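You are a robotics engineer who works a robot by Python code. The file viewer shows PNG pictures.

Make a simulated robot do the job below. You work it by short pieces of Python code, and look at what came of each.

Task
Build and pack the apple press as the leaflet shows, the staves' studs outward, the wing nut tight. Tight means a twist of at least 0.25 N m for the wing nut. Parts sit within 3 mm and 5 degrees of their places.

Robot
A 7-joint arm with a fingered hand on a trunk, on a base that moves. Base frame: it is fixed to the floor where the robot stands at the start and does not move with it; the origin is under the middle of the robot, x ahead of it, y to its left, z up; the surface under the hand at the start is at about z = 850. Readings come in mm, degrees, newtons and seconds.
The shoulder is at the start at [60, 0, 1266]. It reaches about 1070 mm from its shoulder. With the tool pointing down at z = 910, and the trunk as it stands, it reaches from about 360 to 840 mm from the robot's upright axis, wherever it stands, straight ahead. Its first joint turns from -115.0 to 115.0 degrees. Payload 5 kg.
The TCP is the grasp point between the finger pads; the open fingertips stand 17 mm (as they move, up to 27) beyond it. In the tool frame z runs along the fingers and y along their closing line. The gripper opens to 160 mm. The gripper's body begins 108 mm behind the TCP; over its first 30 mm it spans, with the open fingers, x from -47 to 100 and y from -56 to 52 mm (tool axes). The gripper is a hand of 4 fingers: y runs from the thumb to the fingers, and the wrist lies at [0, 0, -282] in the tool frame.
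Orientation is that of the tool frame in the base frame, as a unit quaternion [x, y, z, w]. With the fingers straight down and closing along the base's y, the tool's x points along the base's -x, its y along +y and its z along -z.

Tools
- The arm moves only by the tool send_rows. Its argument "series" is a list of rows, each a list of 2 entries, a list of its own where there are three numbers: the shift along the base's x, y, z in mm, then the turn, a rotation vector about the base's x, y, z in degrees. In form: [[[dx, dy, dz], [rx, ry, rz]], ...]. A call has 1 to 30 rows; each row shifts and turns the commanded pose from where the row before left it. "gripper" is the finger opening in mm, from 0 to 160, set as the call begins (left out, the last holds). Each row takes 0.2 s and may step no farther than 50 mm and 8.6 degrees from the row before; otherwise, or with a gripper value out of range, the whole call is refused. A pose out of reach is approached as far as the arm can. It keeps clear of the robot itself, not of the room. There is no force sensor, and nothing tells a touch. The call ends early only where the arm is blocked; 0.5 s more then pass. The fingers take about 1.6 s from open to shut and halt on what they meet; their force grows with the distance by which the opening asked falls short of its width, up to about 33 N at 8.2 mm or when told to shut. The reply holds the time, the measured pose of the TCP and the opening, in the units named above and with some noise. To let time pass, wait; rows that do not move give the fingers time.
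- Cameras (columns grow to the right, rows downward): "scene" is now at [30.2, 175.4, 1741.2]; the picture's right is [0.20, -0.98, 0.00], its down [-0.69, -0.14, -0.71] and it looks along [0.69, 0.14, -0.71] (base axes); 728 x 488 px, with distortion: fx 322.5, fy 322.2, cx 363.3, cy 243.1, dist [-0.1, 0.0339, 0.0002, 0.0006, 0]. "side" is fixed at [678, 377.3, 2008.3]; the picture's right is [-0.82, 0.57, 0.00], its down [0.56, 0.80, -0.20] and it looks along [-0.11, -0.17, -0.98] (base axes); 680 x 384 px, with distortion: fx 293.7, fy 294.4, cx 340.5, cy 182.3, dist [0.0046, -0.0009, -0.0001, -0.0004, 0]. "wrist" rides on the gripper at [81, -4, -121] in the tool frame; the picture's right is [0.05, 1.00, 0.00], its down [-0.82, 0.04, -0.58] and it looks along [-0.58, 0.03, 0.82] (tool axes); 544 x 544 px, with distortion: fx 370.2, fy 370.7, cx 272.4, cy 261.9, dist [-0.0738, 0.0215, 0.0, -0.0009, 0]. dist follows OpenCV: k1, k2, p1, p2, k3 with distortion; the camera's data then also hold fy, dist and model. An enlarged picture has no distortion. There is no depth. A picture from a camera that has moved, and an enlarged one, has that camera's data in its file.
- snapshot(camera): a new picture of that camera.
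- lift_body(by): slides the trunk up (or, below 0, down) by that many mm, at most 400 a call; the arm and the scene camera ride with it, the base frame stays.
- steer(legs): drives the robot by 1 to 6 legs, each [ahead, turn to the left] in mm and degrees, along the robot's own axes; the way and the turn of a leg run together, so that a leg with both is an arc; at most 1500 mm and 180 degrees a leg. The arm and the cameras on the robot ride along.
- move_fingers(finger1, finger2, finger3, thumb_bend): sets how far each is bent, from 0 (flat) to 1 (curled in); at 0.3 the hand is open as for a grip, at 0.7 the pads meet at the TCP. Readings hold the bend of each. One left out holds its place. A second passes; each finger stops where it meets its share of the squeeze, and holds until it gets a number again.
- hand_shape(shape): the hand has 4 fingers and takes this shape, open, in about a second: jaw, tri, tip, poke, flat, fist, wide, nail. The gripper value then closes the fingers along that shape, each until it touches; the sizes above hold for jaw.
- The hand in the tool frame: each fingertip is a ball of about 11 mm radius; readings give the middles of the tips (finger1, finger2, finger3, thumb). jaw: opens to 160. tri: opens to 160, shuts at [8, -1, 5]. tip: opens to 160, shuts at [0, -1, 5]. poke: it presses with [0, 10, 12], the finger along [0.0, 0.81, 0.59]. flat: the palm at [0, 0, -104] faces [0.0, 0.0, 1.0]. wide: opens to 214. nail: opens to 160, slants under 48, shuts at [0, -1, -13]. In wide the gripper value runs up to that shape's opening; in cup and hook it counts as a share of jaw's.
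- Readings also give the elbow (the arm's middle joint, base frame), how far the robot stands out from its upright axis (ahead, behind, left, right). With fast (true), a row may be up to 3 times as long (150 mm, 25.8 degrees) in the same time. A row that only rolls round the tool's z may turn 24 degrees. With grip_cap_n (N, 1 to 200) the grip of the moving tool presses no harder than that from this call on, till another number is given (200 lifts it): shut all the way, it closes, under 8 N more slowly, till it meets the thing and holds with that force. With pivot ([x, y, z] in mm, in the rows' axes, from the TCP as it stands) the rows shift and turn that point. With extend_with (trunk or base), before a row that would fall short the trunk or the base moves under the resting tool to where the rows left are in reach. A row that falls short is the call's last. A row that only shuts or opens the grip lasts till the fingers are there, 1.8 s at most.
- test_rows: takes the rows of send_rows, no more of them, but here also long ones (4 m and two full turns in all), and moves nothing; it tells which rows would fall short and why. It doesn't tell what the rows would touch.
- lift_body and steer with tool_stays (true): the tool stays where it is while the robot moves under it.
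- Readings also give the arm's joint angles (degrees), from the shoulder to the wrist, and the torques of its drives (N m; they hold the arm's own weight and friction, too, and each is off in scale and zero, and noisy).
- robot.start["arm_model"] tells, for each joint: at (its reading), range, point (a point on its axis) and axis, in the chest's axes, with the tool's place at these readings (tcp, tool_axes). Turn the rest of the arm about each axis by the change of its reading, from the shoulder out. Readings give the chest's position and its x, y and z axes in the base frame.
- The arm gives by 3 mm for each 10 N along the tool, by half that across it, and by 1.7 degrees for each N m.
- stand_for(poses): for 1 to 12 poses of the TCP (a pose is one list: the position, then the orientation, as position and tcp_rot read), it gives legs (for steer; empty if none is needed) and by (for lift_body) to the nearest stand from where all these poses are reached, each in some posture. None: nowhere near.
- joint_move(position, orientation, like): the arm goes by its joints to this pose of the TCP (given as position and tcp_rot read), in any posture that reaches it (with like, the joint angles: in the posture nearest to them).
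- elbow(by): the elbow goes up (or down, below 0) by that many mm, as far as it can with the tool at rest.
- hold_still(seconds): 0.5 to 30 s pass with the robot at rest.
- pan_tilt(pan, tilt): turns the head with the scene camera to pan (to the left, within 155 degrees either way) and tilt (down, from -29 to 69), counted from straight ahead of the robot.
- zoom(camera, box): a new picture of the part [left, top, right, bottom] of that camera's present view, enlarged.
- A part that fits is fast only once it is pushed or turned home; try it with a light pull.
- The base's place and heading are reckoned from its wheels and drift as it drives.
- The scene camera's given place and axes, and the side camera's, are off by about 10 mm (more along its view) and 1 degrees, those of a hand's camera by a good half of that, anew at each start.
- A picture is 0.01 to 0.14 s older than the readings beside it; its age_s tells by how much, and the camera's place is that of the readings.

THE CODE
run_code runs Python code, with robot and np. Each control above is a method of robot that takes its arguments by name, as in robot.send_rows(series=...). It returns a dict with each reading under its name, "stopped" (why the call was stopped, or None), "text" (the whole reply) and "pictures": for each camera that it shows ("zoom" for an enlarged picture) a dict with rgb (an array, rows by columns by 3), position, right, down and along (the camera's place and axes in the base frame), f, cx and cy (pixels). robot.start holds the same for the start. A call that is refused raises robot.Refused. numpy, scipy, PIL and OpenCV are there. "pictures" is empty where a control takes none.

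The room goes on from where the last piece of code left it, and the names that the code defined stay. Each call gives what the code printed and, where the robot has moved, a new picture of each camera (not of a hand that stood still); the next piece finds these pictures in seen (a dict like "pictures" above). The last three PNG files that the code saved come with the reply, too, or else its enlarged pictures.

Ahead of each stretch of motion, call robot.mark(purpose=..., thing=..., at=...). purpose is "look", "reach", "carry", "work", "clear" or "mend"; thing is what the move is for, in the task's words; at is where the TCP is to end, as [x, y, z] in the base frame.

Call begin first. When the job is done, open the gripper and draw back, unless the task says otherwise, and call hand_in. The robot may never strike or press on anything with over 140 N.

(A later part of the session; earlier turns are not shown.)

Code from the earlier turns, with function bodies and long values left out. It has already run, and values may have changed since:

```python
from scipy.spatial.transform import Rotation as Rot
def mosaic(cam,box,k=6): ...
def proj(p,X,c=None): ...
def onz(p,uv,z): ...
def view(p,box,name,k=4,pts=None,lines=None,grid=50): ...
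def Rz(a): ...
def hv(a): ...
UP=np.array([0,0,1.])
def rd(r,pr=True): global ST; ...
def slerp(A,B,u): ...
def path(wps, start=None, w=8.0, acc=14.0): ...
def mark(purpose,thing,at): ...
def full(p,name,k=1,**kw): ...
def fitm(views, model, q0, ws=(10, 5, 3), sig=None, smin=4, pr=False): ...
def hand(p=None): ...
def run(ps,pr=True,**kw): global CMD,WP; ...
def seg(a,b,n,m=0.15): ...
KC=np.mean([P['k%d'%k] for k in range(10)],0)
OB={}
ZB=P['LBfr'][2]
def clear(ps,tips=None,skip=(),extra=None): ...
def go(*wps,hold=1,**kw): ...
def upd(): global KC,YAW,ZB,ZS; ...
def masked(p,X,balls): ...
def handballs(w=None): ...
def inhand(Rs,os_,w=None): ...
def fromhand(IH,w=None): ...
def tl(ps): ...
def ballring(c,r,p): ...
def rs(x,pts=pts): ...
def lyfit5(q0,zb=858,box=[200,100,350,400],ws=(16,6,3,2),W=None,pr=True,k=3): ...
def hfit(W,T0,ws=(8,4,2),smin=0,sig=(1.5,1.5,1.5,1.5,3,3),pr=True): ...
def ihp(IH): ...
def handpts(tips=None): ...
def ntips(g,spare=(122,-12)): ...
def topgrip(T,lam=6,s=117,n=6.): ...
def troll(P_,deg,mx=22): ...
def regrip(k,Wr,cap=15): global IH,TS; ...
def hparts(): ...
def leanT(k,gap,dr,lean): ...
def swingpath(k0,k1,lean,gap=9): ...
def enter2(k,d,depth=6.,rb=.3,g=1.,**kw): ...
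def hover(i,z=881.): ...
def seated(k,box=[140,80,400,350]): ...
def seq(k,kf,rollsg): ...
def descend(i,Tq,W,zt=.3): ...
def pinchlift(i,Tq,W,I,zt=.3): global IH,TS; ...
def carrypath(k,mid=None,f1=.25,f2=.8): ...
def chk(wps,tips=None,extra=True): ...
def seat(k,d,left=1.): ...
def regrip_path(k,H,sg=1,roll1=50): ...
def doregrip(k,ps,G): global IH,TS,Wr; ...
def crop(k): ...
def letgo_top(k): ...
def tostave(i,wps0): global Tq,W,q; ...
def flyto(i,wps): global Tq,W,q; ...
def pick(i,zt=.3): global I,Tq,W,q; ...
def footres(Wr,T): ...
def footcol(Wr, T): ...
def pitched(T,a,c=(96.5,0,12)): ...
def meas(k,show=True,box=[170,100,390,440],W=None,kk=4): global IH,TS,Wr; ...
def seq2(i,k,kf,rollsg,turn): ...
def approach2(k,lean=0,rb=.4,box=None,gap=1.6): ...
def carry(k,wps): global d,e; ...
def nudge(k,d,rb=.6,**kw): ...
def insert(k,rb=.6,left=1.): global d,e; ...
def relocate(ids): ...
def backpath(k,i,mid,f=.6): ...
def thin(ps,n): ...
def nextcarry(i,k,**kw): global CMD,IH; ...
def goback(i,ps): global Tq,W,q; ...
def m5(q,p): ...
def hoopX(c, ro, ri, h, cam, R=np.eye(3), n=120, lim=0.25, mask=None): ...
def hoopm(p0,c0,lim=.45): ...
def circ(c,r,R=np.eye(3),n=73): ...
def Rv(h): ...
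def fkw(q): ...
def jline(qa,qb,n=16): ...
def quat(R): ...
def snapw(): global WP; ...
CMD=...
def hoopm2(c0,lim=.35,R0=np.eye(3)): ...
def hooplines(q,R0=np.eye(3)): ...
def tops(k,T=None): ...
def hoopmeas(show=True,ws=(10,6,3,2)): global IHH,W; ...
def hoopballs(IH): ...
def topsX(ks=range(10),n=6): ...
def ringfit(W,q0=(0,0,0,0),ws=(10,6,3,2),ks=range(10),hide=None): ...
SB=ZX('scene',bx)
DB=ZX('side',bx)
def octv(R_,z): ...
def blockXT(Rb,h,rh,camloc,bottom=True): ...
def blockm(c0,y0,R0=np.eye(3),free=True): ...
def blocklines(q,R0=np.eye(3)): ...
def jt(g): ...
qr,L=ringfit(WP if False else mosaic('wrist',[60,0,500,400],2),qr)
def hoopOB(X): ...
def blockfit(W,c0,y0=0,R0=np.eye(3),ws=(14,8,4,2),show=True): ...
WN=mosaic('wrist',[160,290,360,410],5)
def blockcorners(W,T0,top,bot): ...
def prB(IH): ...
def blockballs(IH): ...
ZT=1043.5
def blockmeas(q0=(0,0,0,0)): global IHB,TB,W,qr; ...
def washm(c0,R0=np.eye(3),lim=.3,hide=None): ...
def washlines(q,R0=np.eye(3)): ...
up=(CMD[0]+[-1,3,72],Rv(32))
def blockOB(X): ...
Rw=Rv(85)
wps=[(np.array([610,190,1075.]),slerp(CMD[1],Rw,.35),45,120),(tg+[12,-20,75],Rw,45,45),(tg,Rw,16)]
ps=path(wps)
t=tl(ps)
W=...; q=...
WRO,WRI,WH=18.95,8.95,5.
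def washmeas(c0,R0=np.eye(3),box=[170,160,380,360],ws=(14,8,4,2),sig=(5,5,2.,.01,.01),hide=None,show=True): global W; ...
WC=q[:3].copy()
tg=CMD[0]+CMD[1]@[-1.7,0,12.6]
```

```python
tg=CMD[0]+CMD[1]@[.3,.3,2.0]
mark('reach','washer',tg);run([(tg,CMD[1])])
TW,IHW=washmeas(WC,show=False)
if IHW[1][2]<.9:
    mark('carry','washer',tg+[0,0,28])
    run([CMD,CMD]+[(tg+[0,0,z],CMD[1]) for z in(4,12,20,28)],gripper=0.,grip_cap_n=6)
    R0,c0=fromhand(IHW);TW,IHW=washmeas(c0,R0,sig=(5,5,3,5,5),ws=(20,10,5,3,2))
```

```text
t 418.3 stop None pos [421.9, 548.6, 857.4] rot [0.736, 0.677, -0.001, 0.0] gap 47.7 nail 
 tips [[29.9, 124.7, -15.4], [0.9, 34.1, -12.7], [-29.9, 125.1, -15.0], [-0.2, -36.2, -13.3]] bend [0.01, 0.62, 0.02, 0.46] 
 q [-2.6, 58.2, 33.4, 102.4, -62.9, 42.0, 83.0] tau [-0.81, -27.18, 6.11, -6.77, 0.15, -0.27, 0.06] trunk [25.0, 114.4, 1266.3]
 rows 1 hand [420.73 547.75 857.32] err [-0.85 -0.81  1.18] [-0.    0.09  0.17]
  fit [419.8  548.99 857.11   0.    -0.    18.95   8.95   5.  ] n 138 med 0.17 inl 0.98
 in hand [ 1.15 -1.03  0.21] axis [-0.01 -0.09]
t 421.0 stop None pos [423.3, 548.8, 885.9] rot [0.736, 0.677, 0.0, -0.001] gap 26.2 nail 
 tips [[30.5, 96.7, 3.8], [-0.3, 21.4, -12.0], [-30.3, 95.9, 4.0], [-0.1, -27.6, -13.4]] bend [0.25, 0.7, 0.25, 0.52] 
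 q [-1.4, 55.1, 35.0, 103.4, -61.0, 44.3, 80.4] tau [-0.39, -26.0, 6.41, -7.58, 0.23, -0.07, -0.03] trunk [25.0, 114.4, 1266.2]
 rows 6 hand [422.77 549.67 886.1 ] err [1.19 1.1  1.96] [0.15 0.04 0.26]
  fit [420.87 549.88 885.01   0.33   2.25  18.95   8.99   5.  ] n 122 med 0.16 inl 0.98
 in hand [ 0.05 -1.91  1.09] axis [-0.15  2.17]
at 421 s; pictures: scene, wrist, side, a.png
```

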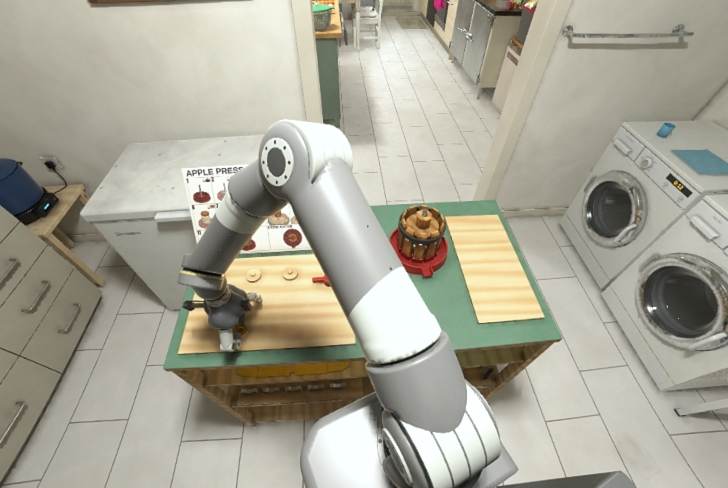

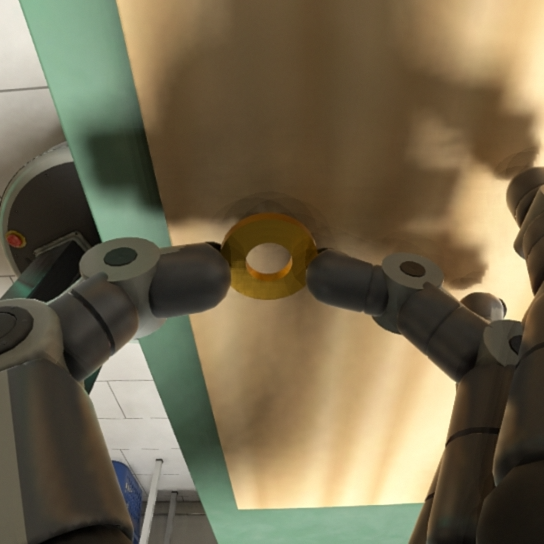

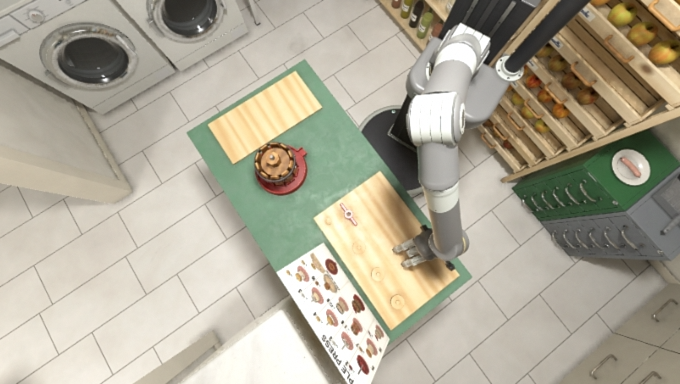

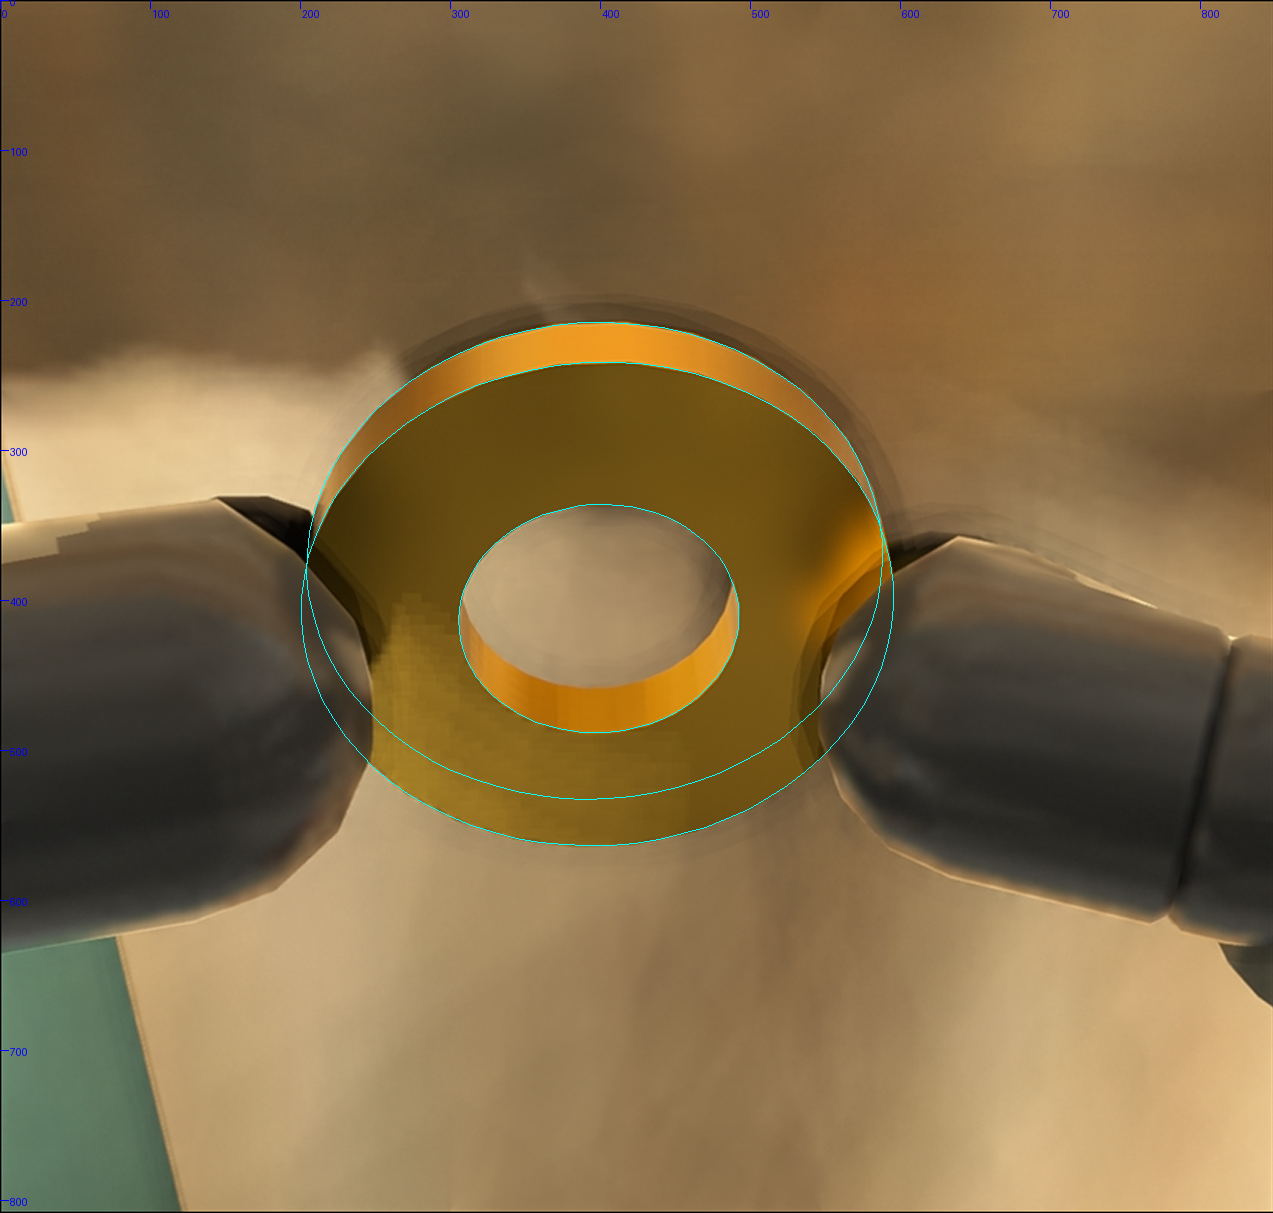

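```python
def washballs(IH):
    a=np.linspace(0,2*np.pi,16,endpoint=False);X=np.c_[16.5*np.cos(a),16.5*np.sin(a),0*a+2.5];return np.c_[X@IH[0].T+IH[1],np.full(16,2.5)]
def upright(IH,h):
    R=Rv(h);a=R@IH[0][:,2];v=np.cross(a,UP);return Rot.from_rotvec(v/np.linalg.norm(v)*np.arcsin(np.linalg.norm(v))).as_matrix()@R
Rt=upright(IHW,130);tg=np.r_[KC[:2]+[0,-.8],ZT+6]-Rt@IHW[1]
u=(tg-CMD[0])*[1,1,0];u/=np.linalg.norm(u)
wps=[(CMD[0]+u*110+[0,0,150],slerp(CMD[1],Rt,.25),38,110),(tg-u*45+[0,0,32],Rt,42,60),(tg+[0,0,10],Rt,16,6),(tg,Rt,7)]
ps=path(wps);clear(ps[1:-4],extra=washballs(IHW));clear(ps[-4:]);t=tl(ps);print(len(ps),t[:40])
if t.startswith('every'):
    mark('carry','washer',tg);run(ps+[ps[-1]])
    R0,c0=fromhand(IHW);TW,IHW=washmeas(c0,R0,sig=(5,5,3,5,5),ws=(10,5,3,2),box=[170,140,380,340])
```

```text
clear 16 {}
clear 4 {'spindle': (12.6, 3, [-0.0, -28.0, -13.0])}
21 every row is in reach
fingertips at the 
t 425.6 stop None pos [703.8, -2.3, 1052.2] rot [0.423, 0.906, 0.018, 0.009] gap 26.1 nail 
 tips [[30.4, 94.9, 5.2], [-0.3, 21.4, -12.0], [-29.3, 94.7, 5.1], [-0.1, -27.6, -13.4]] bend [0.26, 0.7, 0.26, 0.52] 
 q [64.1, 51.4, 47.0, 83.2, -58.5, 71.6, -48.5] tau [-0.53, -28.47, 7.87, -10.05, 0.23, -0.29, 0.09] trunk [25.2, 114.2, 1265.5]
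 rows 22 hand [ 705.21   -3.34 1053.35] err [ 2.55 -0.5   2.69] [ 0.19 -0.08 -0.16]
  fit [ 703.75   -4.37 1052.31   -0.18    0.05   18.95    8.96    5.  ] n 120 med 0.17 inl 1.0
 in hand [ 0.15 -1.81  0.97] axis [-0.04  2.33]
at 426 s; pictures: scene, wrist, side, a.png
```

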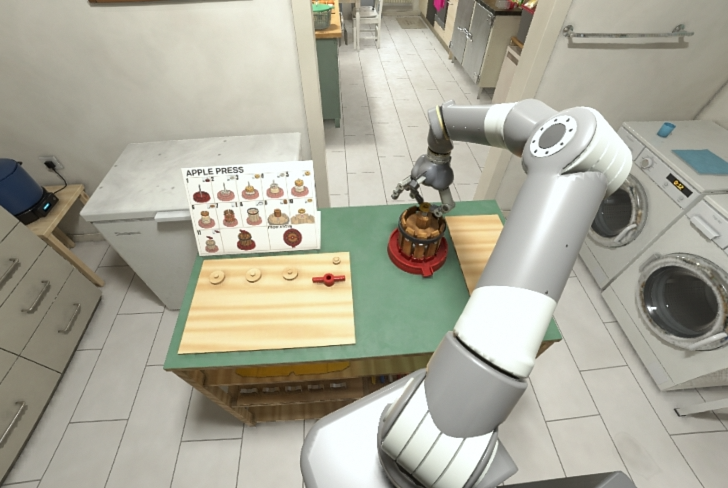

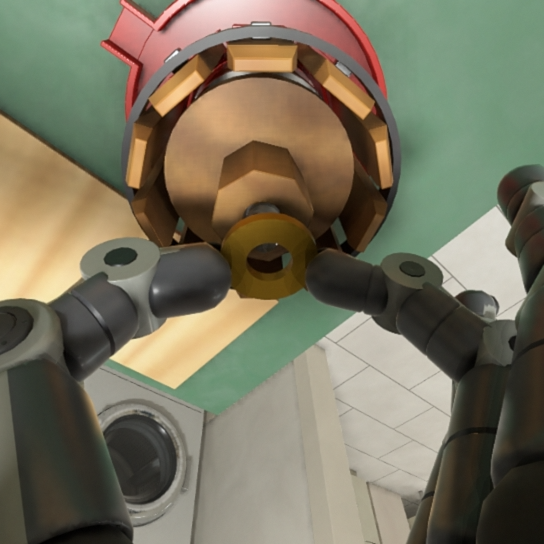

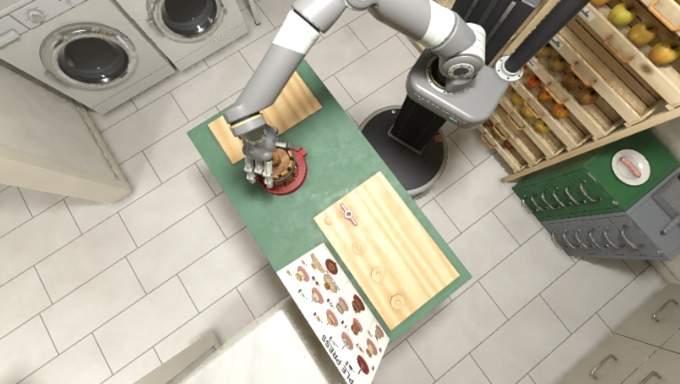

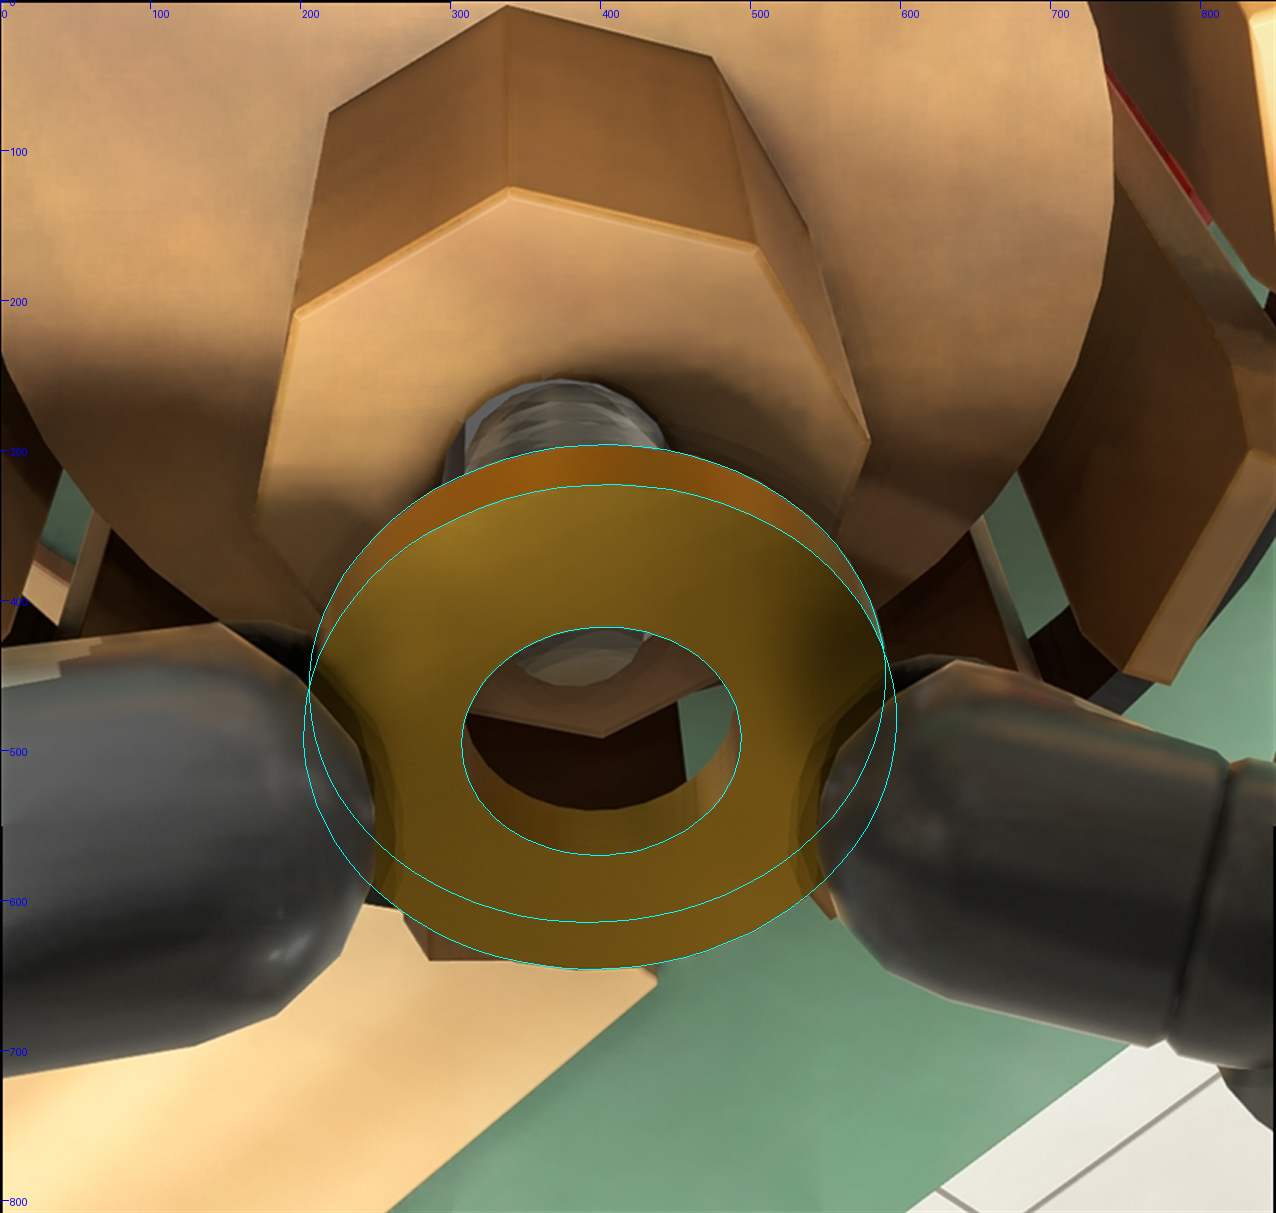

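```python
def blockreg(W,hideT=None,c0=None,ws=(22,12,6,3,2),y0=YAW-18,hide=None):
    c0=np.r_[KC[:2],980] if c0 is None else c0
    V=octv(24,0);X=[];T=[];v=(np.array(W['position'])-c0)@Rz(y0);vis=[]
    for i in range(8): n=hv(45*i+22.5);w=v-n*22;vis.append(w@n/np.linalg.norm(w))
    for i in range(8):
        x,t=seg(V[i]+[0,0,41.9],V[i+1]+[0,0,41.9],8,.15);X.append(x);T.append(t)
        if vis[i]>.15: x,t=seg(V[i],V[i+1],8,.15);X.append(x);T.append(t)
        if (vis[i]>0)!=(vis[i-1]>0): x,t=seg(V[i],V[i]+[0,0,42],8,.15);X.append(x);T.append(t)
    X=np.concatenate(X);T=np.concatenate(T);ok=masked(W,X@Rz(y0).T+c0,np.r_[handballs(W),hide]);X=X[ok];T=T[ok]
    q=fitm([W],lambda q,p:(X@Rz(q[3]).T+q[:3],T@Rz(q[3]).T),np.r_[c0,y0],ws,sig=np.array([4,4,2,2.]),smin=1.5,pr=True)
    return q,blocklines(np.r_[q[:3],0,0,q[3],24,41.9,8.9])
W=mosaic('wrist',[170,120,380,340],4)
hideW=np.c_[TW[1][None]+[0,0,2.5],[19.]]
qb_,L=blockreg(W,hide=hideW)
full(W,'a.png',1.5,lines=L+washlines(np.r_[TW[1],0,0,WRO,WRI,WH],TW[0])+[circ(qb_[:3]+[0,0,63.5],5),circ(qb_[:3]+[0,0,42],7.5)])
print(TW[1]-qb_[:3]-[0,0,41.9])
print(onz(W,(570/1.5,686/1.5+80),qb_[2]+63.5),CMD[1][:,0])
```

```text
fit [702.8   -6.11 978.74   4.99] n 69 med 0.22 inl 0.77
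[ 0.96  1.74 31.67]
[ 705.92   -9.42 1042.24] [-0.64  0.77 -0.  ]
at 426 s; pictures: a.png
```

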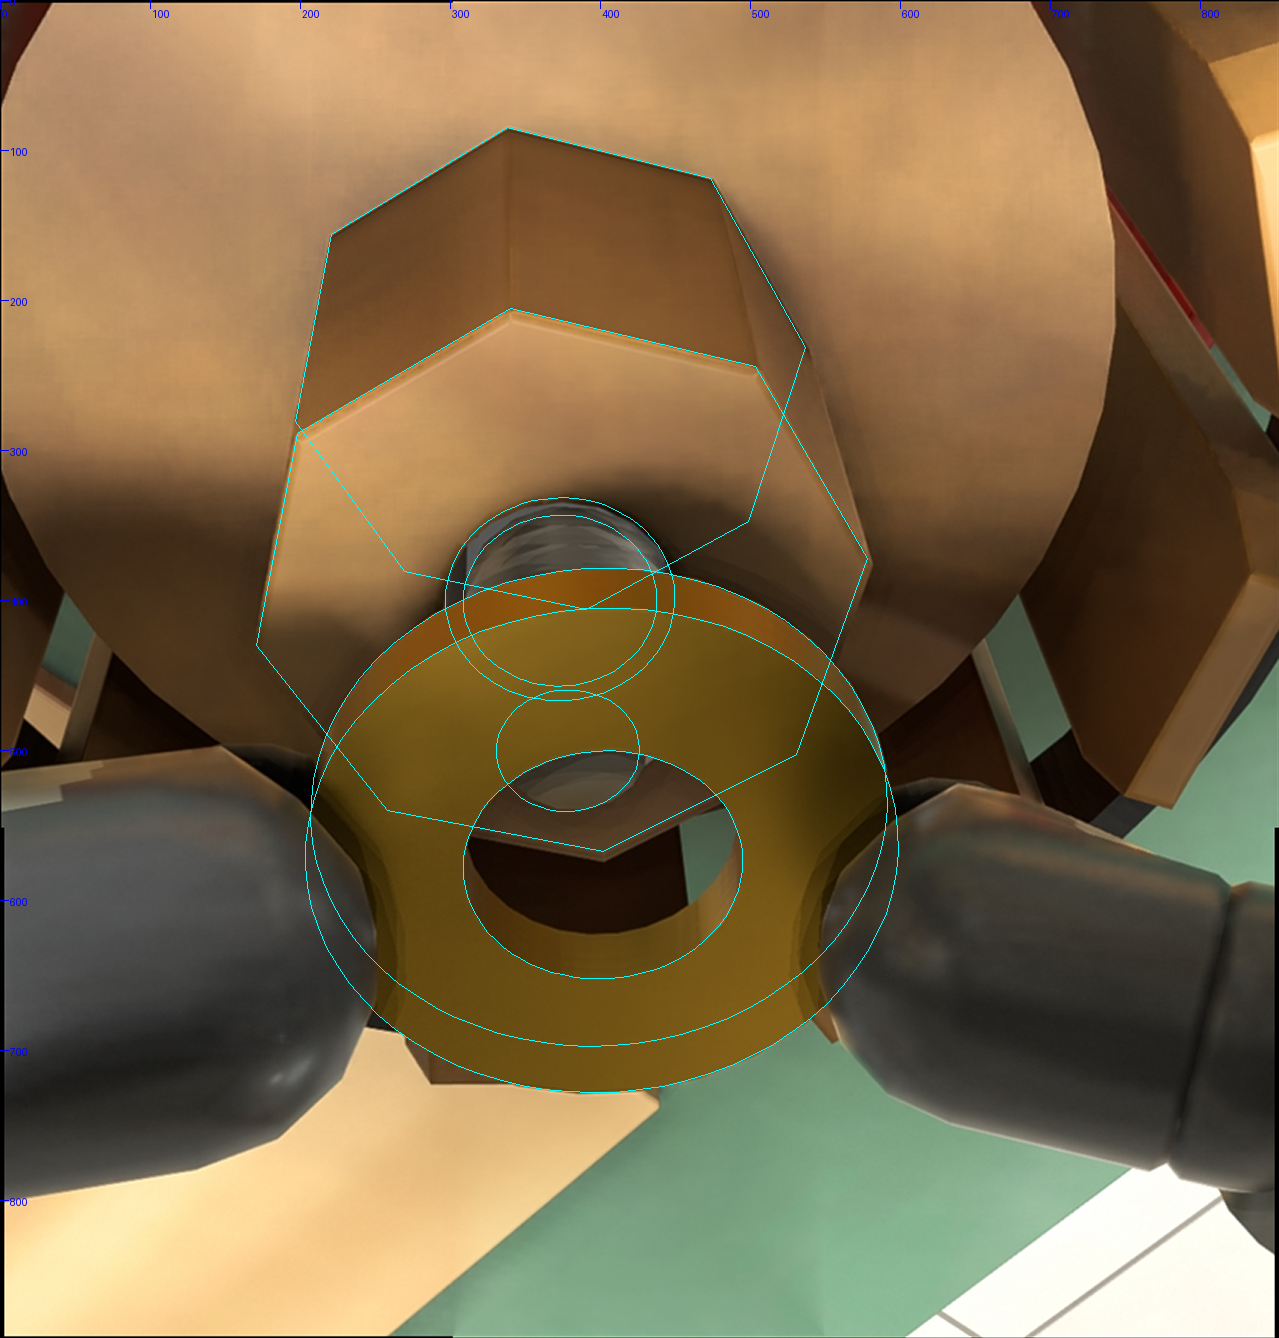

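```python
d=TW[1]-qb_[:3]-[0,0,41.9]
tg=CMD[0]-d*[1,1,0]-[0,0,13]
mark('carry','washer',tg-[0,0,18]);go((np.r_[tg[:2],CMD[0][2]-5],None,4,1),(tg,None,4),hold=1)
def washrel():
    global TW,IHW,qb_,W
    R0,c0=fromhand(IHW);TW,IHW=washmeas(c0,R0,sig=(3,3,2,3,3),ws=(8,5,3,2),box=[170,120,380,340],show=False)
    qb_,L=blockreg(W,c0=qb_[:3],hide=np.c_[TW[1][None]+[0,0,2.5],[19.]])
    full(W,'a.png',1.5,lines=L+washlines(np.r_[TW[1],0,0,WRO,WRI,WH],TW[0])+[circ(qb_[:3]+[0,0,63.5],5)])
    d=TW[1]-qb_[:3]-[0,0,41.9];print('washer rel block top',d);return d
d=washrel()
```

```text
t 426.7 stop None pos [701.6, -3.1, 1040.1] rot [0.423, 0.906, 0.019, 0.009] gap 25.9 nail 
 tips [[29.7, 94.2, 5.3], [-0.3, 21.4, -12.0], [-30.2, 93.9, 5.0], [0.1, -27.9, -12.7]] bend [0.27, 0.7, 0.27, 0.52] 
 q [64.2, 52.1, 46.5, 83.9, -58.6, 70.0, -47.7] tau [-0.49, -27.3, 6.84, -9.73, 0.05, -0.07, 0.11] trunk [25.2, 114.3, 1265.5]
 rows 5 hand [ 702.86   -3.27 1040.64] err [1.16 1.32 2.98] [ 0.21 -0.09 -0.03]
  fit [ 701.03   -4.55 1039.8     1.95   -2.34   18.95    8.95    5.  ] n 118 med 0.17 inl 0.99
 in hand [ 0.2  -2.25  0.75] axis [-0.03 -0.71]
  fit [702.49  -3.9  979.09   4.91] n 68 med 0.26 inl 0.99
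washer rel block top [-1.47 -0.65 18.81]
at 427 s; pictures: scene, wrist, side, a.png
```

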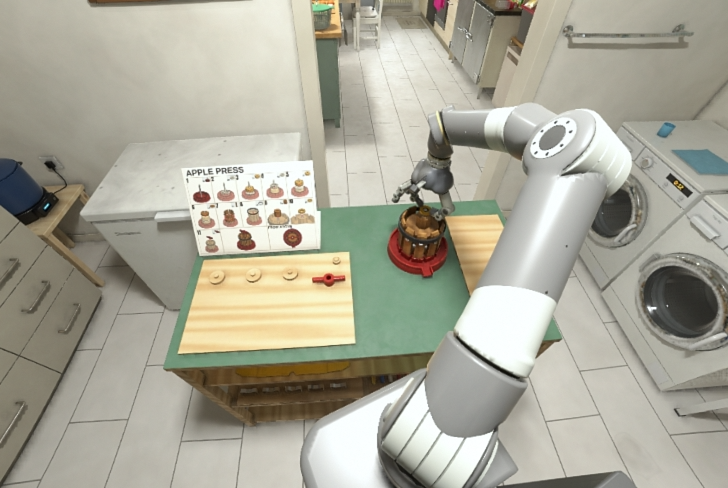

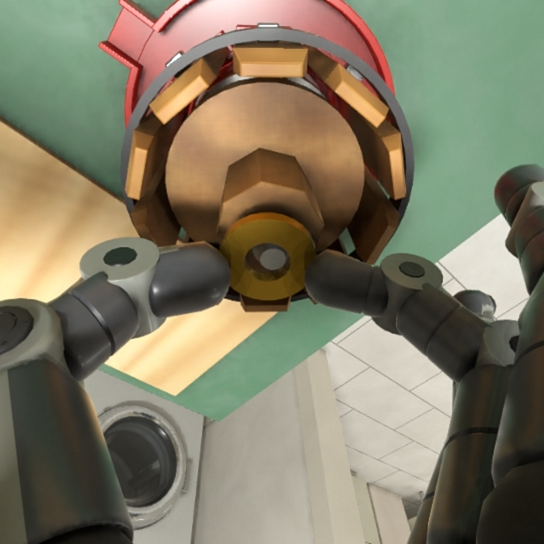

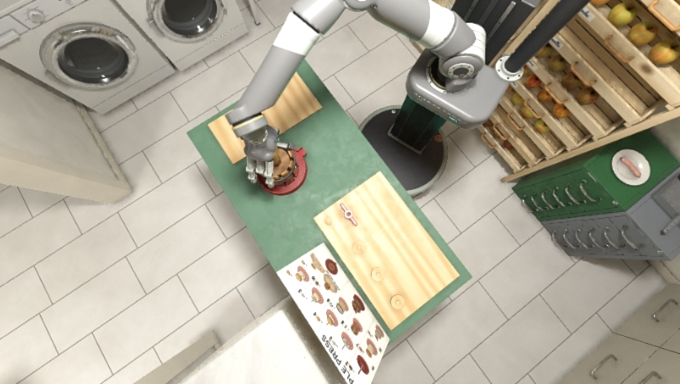

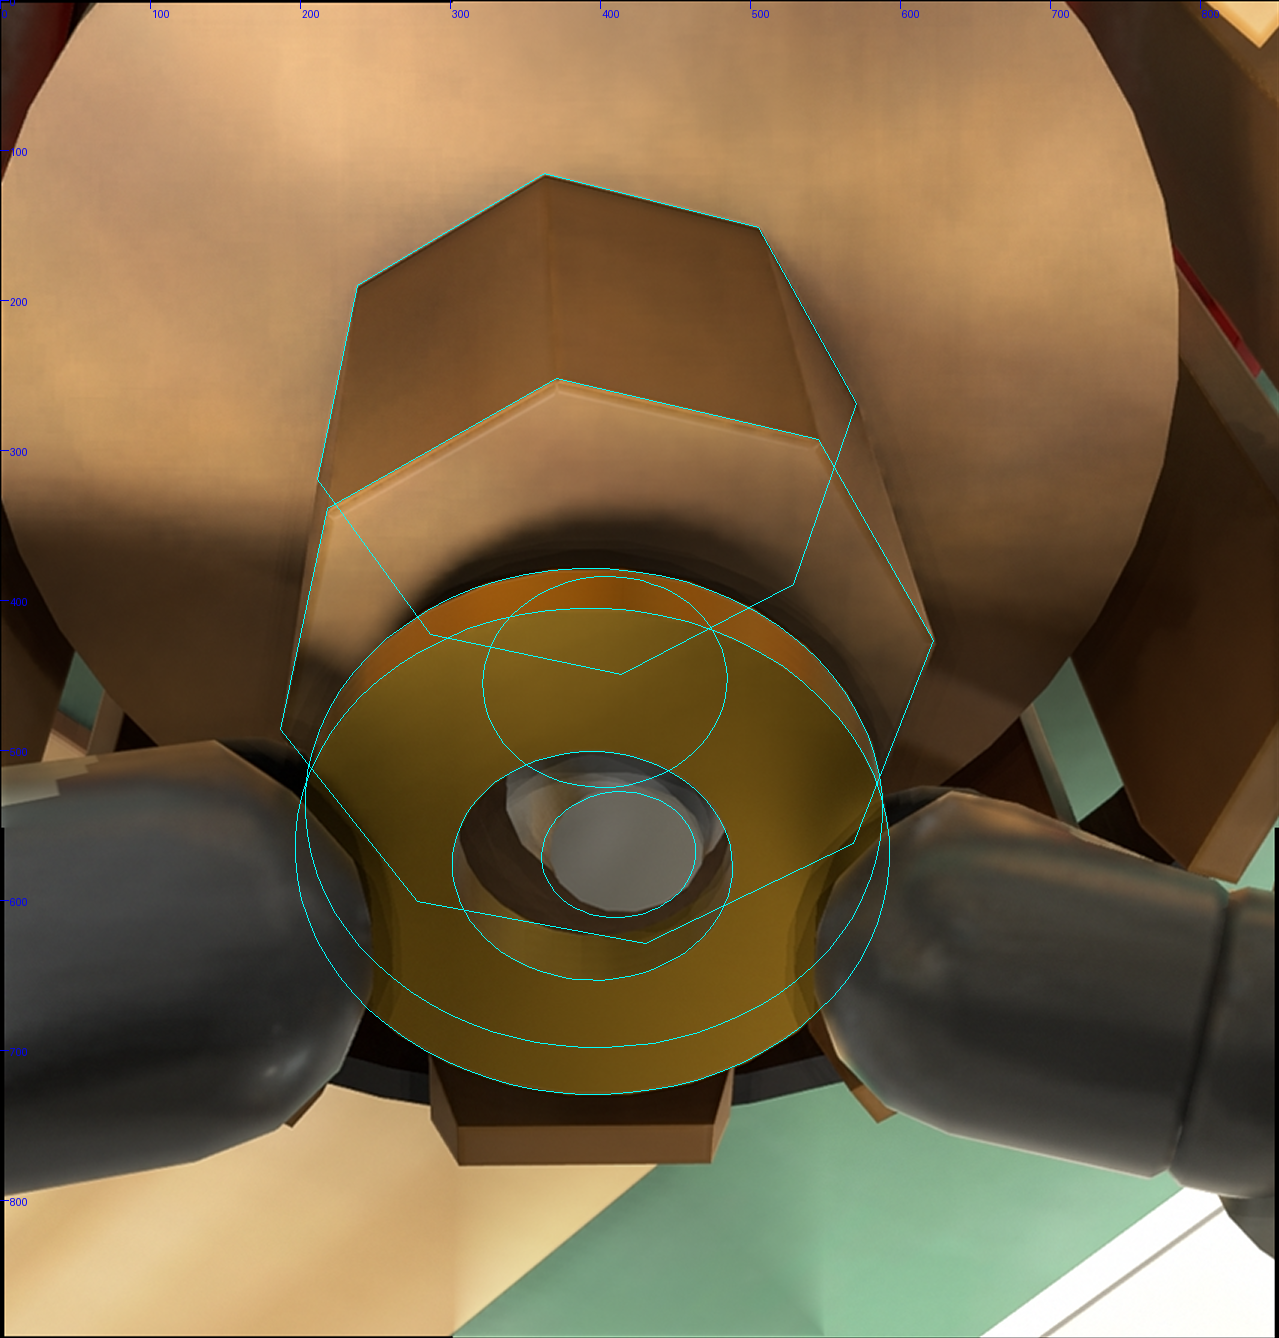

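```python
tg=CMD[0]+[1.2,.8,-17.3]
clear([(tg,CMD[1])])
mark('carry','washer',tg);go((np.r_[tg[:2],CMD[0][2]-2],None,3,1),(tg,None,5),hold=1)
d=washrel()
```

```text
clear 1 {'block': (-1.9, 0, [0.0, -28.0, -13.0]), 'spindle': (4.1, 0, [-0.0, 21.0, -12.0]), 'pl6': (19.0, 0, [0.0, -52.0, -20.0]), 'pl5': (19.2, 0, [0.0, -52.0, -20.0]), 'pl1': (23.9, 0, [30.0, 94.0, 5.0]), 'pl0': (24.8, 0, [-30.0, 94.0, 5.0])}
t 427.9 stop None pos [702.2, -4.1, 1024.7] rot [0.424, 0.905, 0.018, 0.01] gap 26.5 nail 
 tips [[29.7, 94.2, 5.3], [-0.3, 21.4, -12.0], [-30.2, 93.9, 5.0], [-0.4, -28.2, -14.0]] bend [0.27, 0.7, 0.27, 0.53] 
 q [63.6, 53.4, 45.5, 83.9, -59.0, 68.4, -46.6] tau [-0.35, -27.39, 6.46, -9.54, -0.08, -0.26, -0.01] trunk [24.9, 114.4, 1265.5]
 rows 5 hand [ 703.78   -4.64 1023.79] err [ 0.88 -0.85  3.43] [ 0.05 -0.07 -0.17]
  fit [ 702.1    -5.41 1022.92   -0.09    1.01   18.95    8.99    5.  ] n 99 med 0.21 inl 0.93
 in hand [ 0.49 -1.81  0.79] axis [-0.61  0.12]
  fit [702.16  -5.32 979.42   4.82] n 61 med 0.27 inl 0.89
washer rel block top [-0.06 -0.09  1.61]
at 428 s; pictures: scene, wrist, side, a.png
```

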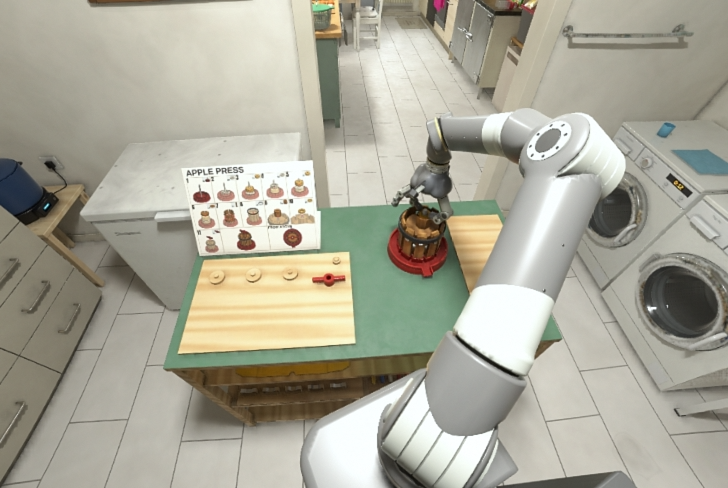

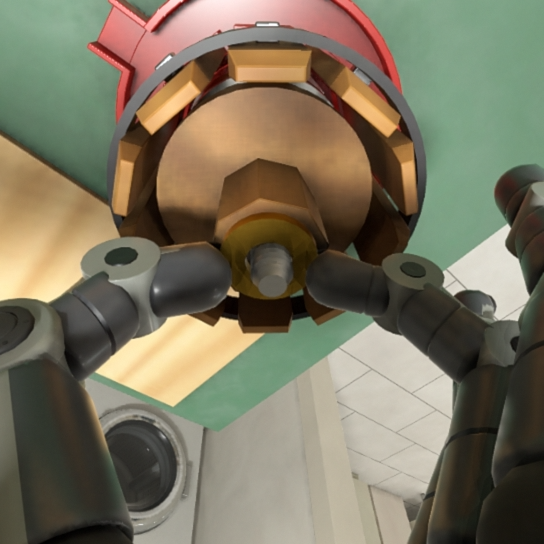

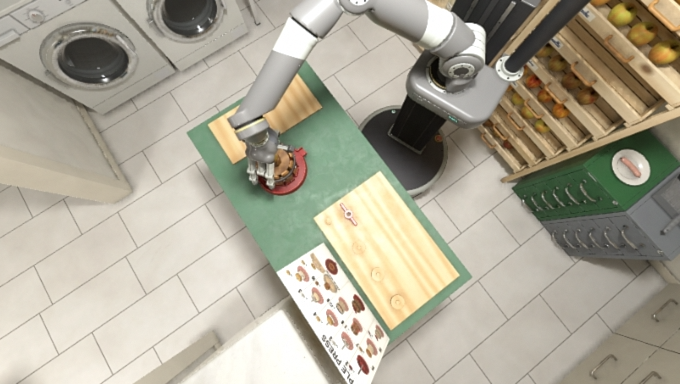

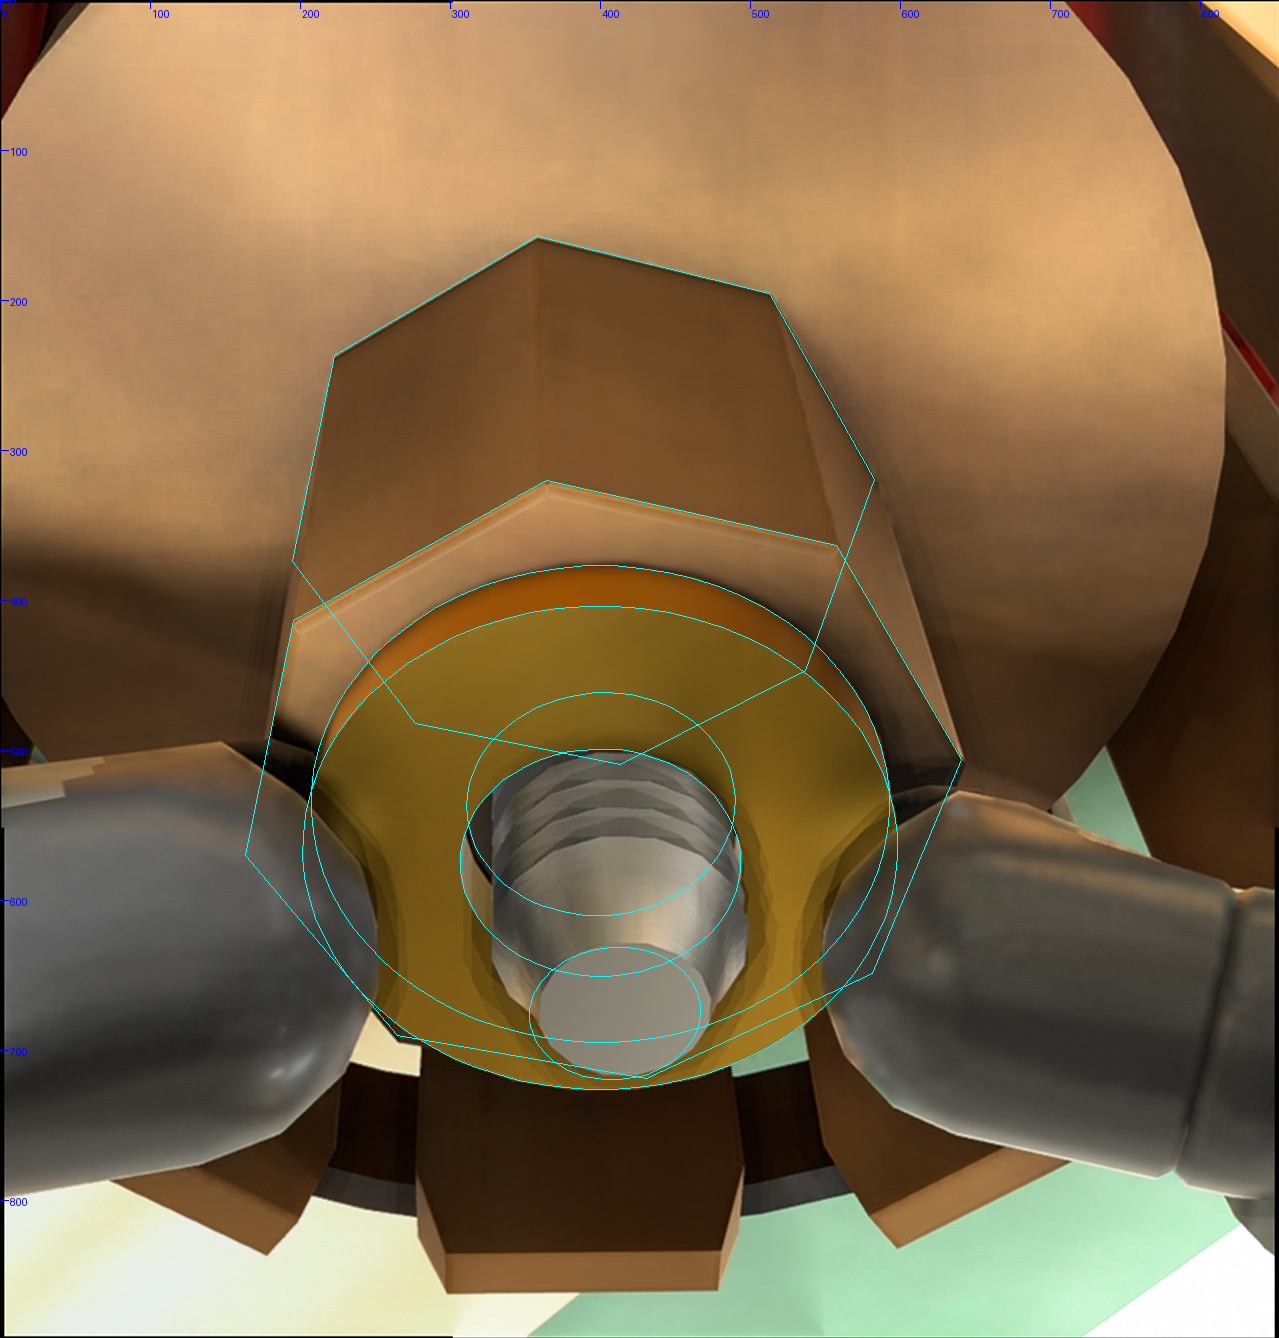

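```python
def nutXT(D,v):
    # D: hub radius, height, hole radius, half length, half thickness, wing bottom, wing top; v: camera in the nut's frame (x along the wings)
    R_,H,rh,Lw,tw,z0,z1=D;a=np.linspace(0,2*np.pi,48,endpoint=False);u=np.c_[np.cos(a),np.sin(a),0*a];t=np.c_[-np.sin(a),np.cos(a),0*a]
    w=v-u*16.5;f=(u*w).sum(1)/np.linalg.norm(w,axis=1);side=np.abs(u[:,1])>.5
    N=(f>.25)&side&(u[:,1]*v[1]>0) if abs(v[1])>25 else (f>.25)&(np.abs(u[:,1])>.6)
    X=[u[side]*R_+[0,0,H],u*rh+[0,0,H],u[N]*R_];T=[t[side],t,t[N]]
    for sx in(-1,1):
        for sy in(-1,1):
            near=(v[1]*sy-5.5)>0;e=.6
            x,tt=seg([sx*22,sy*(tw-e*(abs(v[1])>40)),(z0+e if near else z1-e)],[sx*48,sy*(tw-e*(abs(v[1])>40)),(z0+e if near else z1-e)],12,0);X.append(x);T.append(tt)
        near=(v[0]*sx-52)>0
        x,tt=seg([sx*(Lw-.4),-3,z0+1 if near else z1-1.2],[sx*(Lw-.4),3,z0+1 if near else z1-1.2],5,0);X.append(x);T.append(tt)
        if abs(v[1])>40:
            sy=np.sign(v[1])*(1 if not near else -1);x,tt=seg([sx*(Lw-.3),sy*(tw-1.5),11],[sx*(Lw-.3),sy*(tw-1.5),21],6,0);X.append(x);T.append(tt)
    return np.concatenate(X),np.concatenate(T)
ND=np.array([16.5,26,8,52,5.5,9,25.])
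def nutT(q,R0): return Rot.from_rotvec(np.radians([q[3],q[4],0])).as_matrix()@R0@Rz(q[5]),q[:3]
def nutm(T0,mask=True):
    out={}
    def m(q,p):
        if id(p) not in out:
            v=(np.array(p['position'])-T0[1])@T0[0];X,_=nutXT(ND,v);out[id(p)]=(v,masked(p,X@T0[0].T+T0[1],handballs(p)) if mask and p['cam']=='wrist' else np.ones(len(X),bool))
        v,ok=out[id(p)];X,T=nutXT(q[6:13] if len(q)>6 else ND,v);R,c=nutT(q,T0[0]);return X[ok]@R.T+c,T[ok]@R.T
    return m
def nutlines(T,D=None):
    R_,H,rh,Lw,tw,z0,z1=ND if D is None else D;R,c=T;L=[circ(c,R_,R),circ(c+R@[0,0,H],R_,R),circ(c+R@[0,0,H],rh,R)]
    for z in(z0,z1): L.append(np.array([[-Lw,-tw,z],[Lw,-tw,z],[Lw,tw,z],[-Lw,tw,z],[-Lw,-tw,z]])@R.T+c)
    return L
T0=(Rz(90.4),np.array([584.9,301,ZB]))
for i,p in enumerate([DB,SB,WN]):
    c=T0[1]+([-1,-1,-.9] if i==2 else 0)
    sg=np.array([[3,3,.01,.01,.01,2, 1,.01,1,1,1,.01,.01],[3,3,.01,.01,.01,2, 1,2,1,1,.01,3,3],[3,3,1,.01,.01,2, .1,1,1,.1,.1,3,3]][i],float)
    q=fitm([p],nutm((T0[0],c),False),np.r_[c,0,0,0,ND],(6,4,2) if i<2 else (20,10,5,3),sig=sg,smin=2,pr=True);ND=q[6:].copy()
    u=proj(p,c)
    if i<2: view(p,[u[0]-130,u[1]-100,u[0]+130,u[1]+100],'ab'[i]+'.png',4,lines=nutlines(nutT(q,T0[0])))
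    else: full(p,'c.png',1.5,lines=nutlines(nutT(q,T0[0])))
```

```text
fit [584.84 300.95 857.74  -0.    -0.     1.6   16.11  26.     8.85  52.21   3.5    9.    25.  ] n 139 med 0.11 inl 0.97
  fit [585.45 301.64 857.74   0.     0.    -0.07  16.86  25.79   8.25  52.22   3.5    4.16  28.72] n 178 med 0.07 inl 0.98
  fit [583.79 300.3  856.74   0.     0.    -0.18  16.87  25.82   8.34  52.21   5.67   8.11  25.46] n 175 med 0.29 inl 0.84
at 428 s; pictures: a.png, b.png, c.png
```

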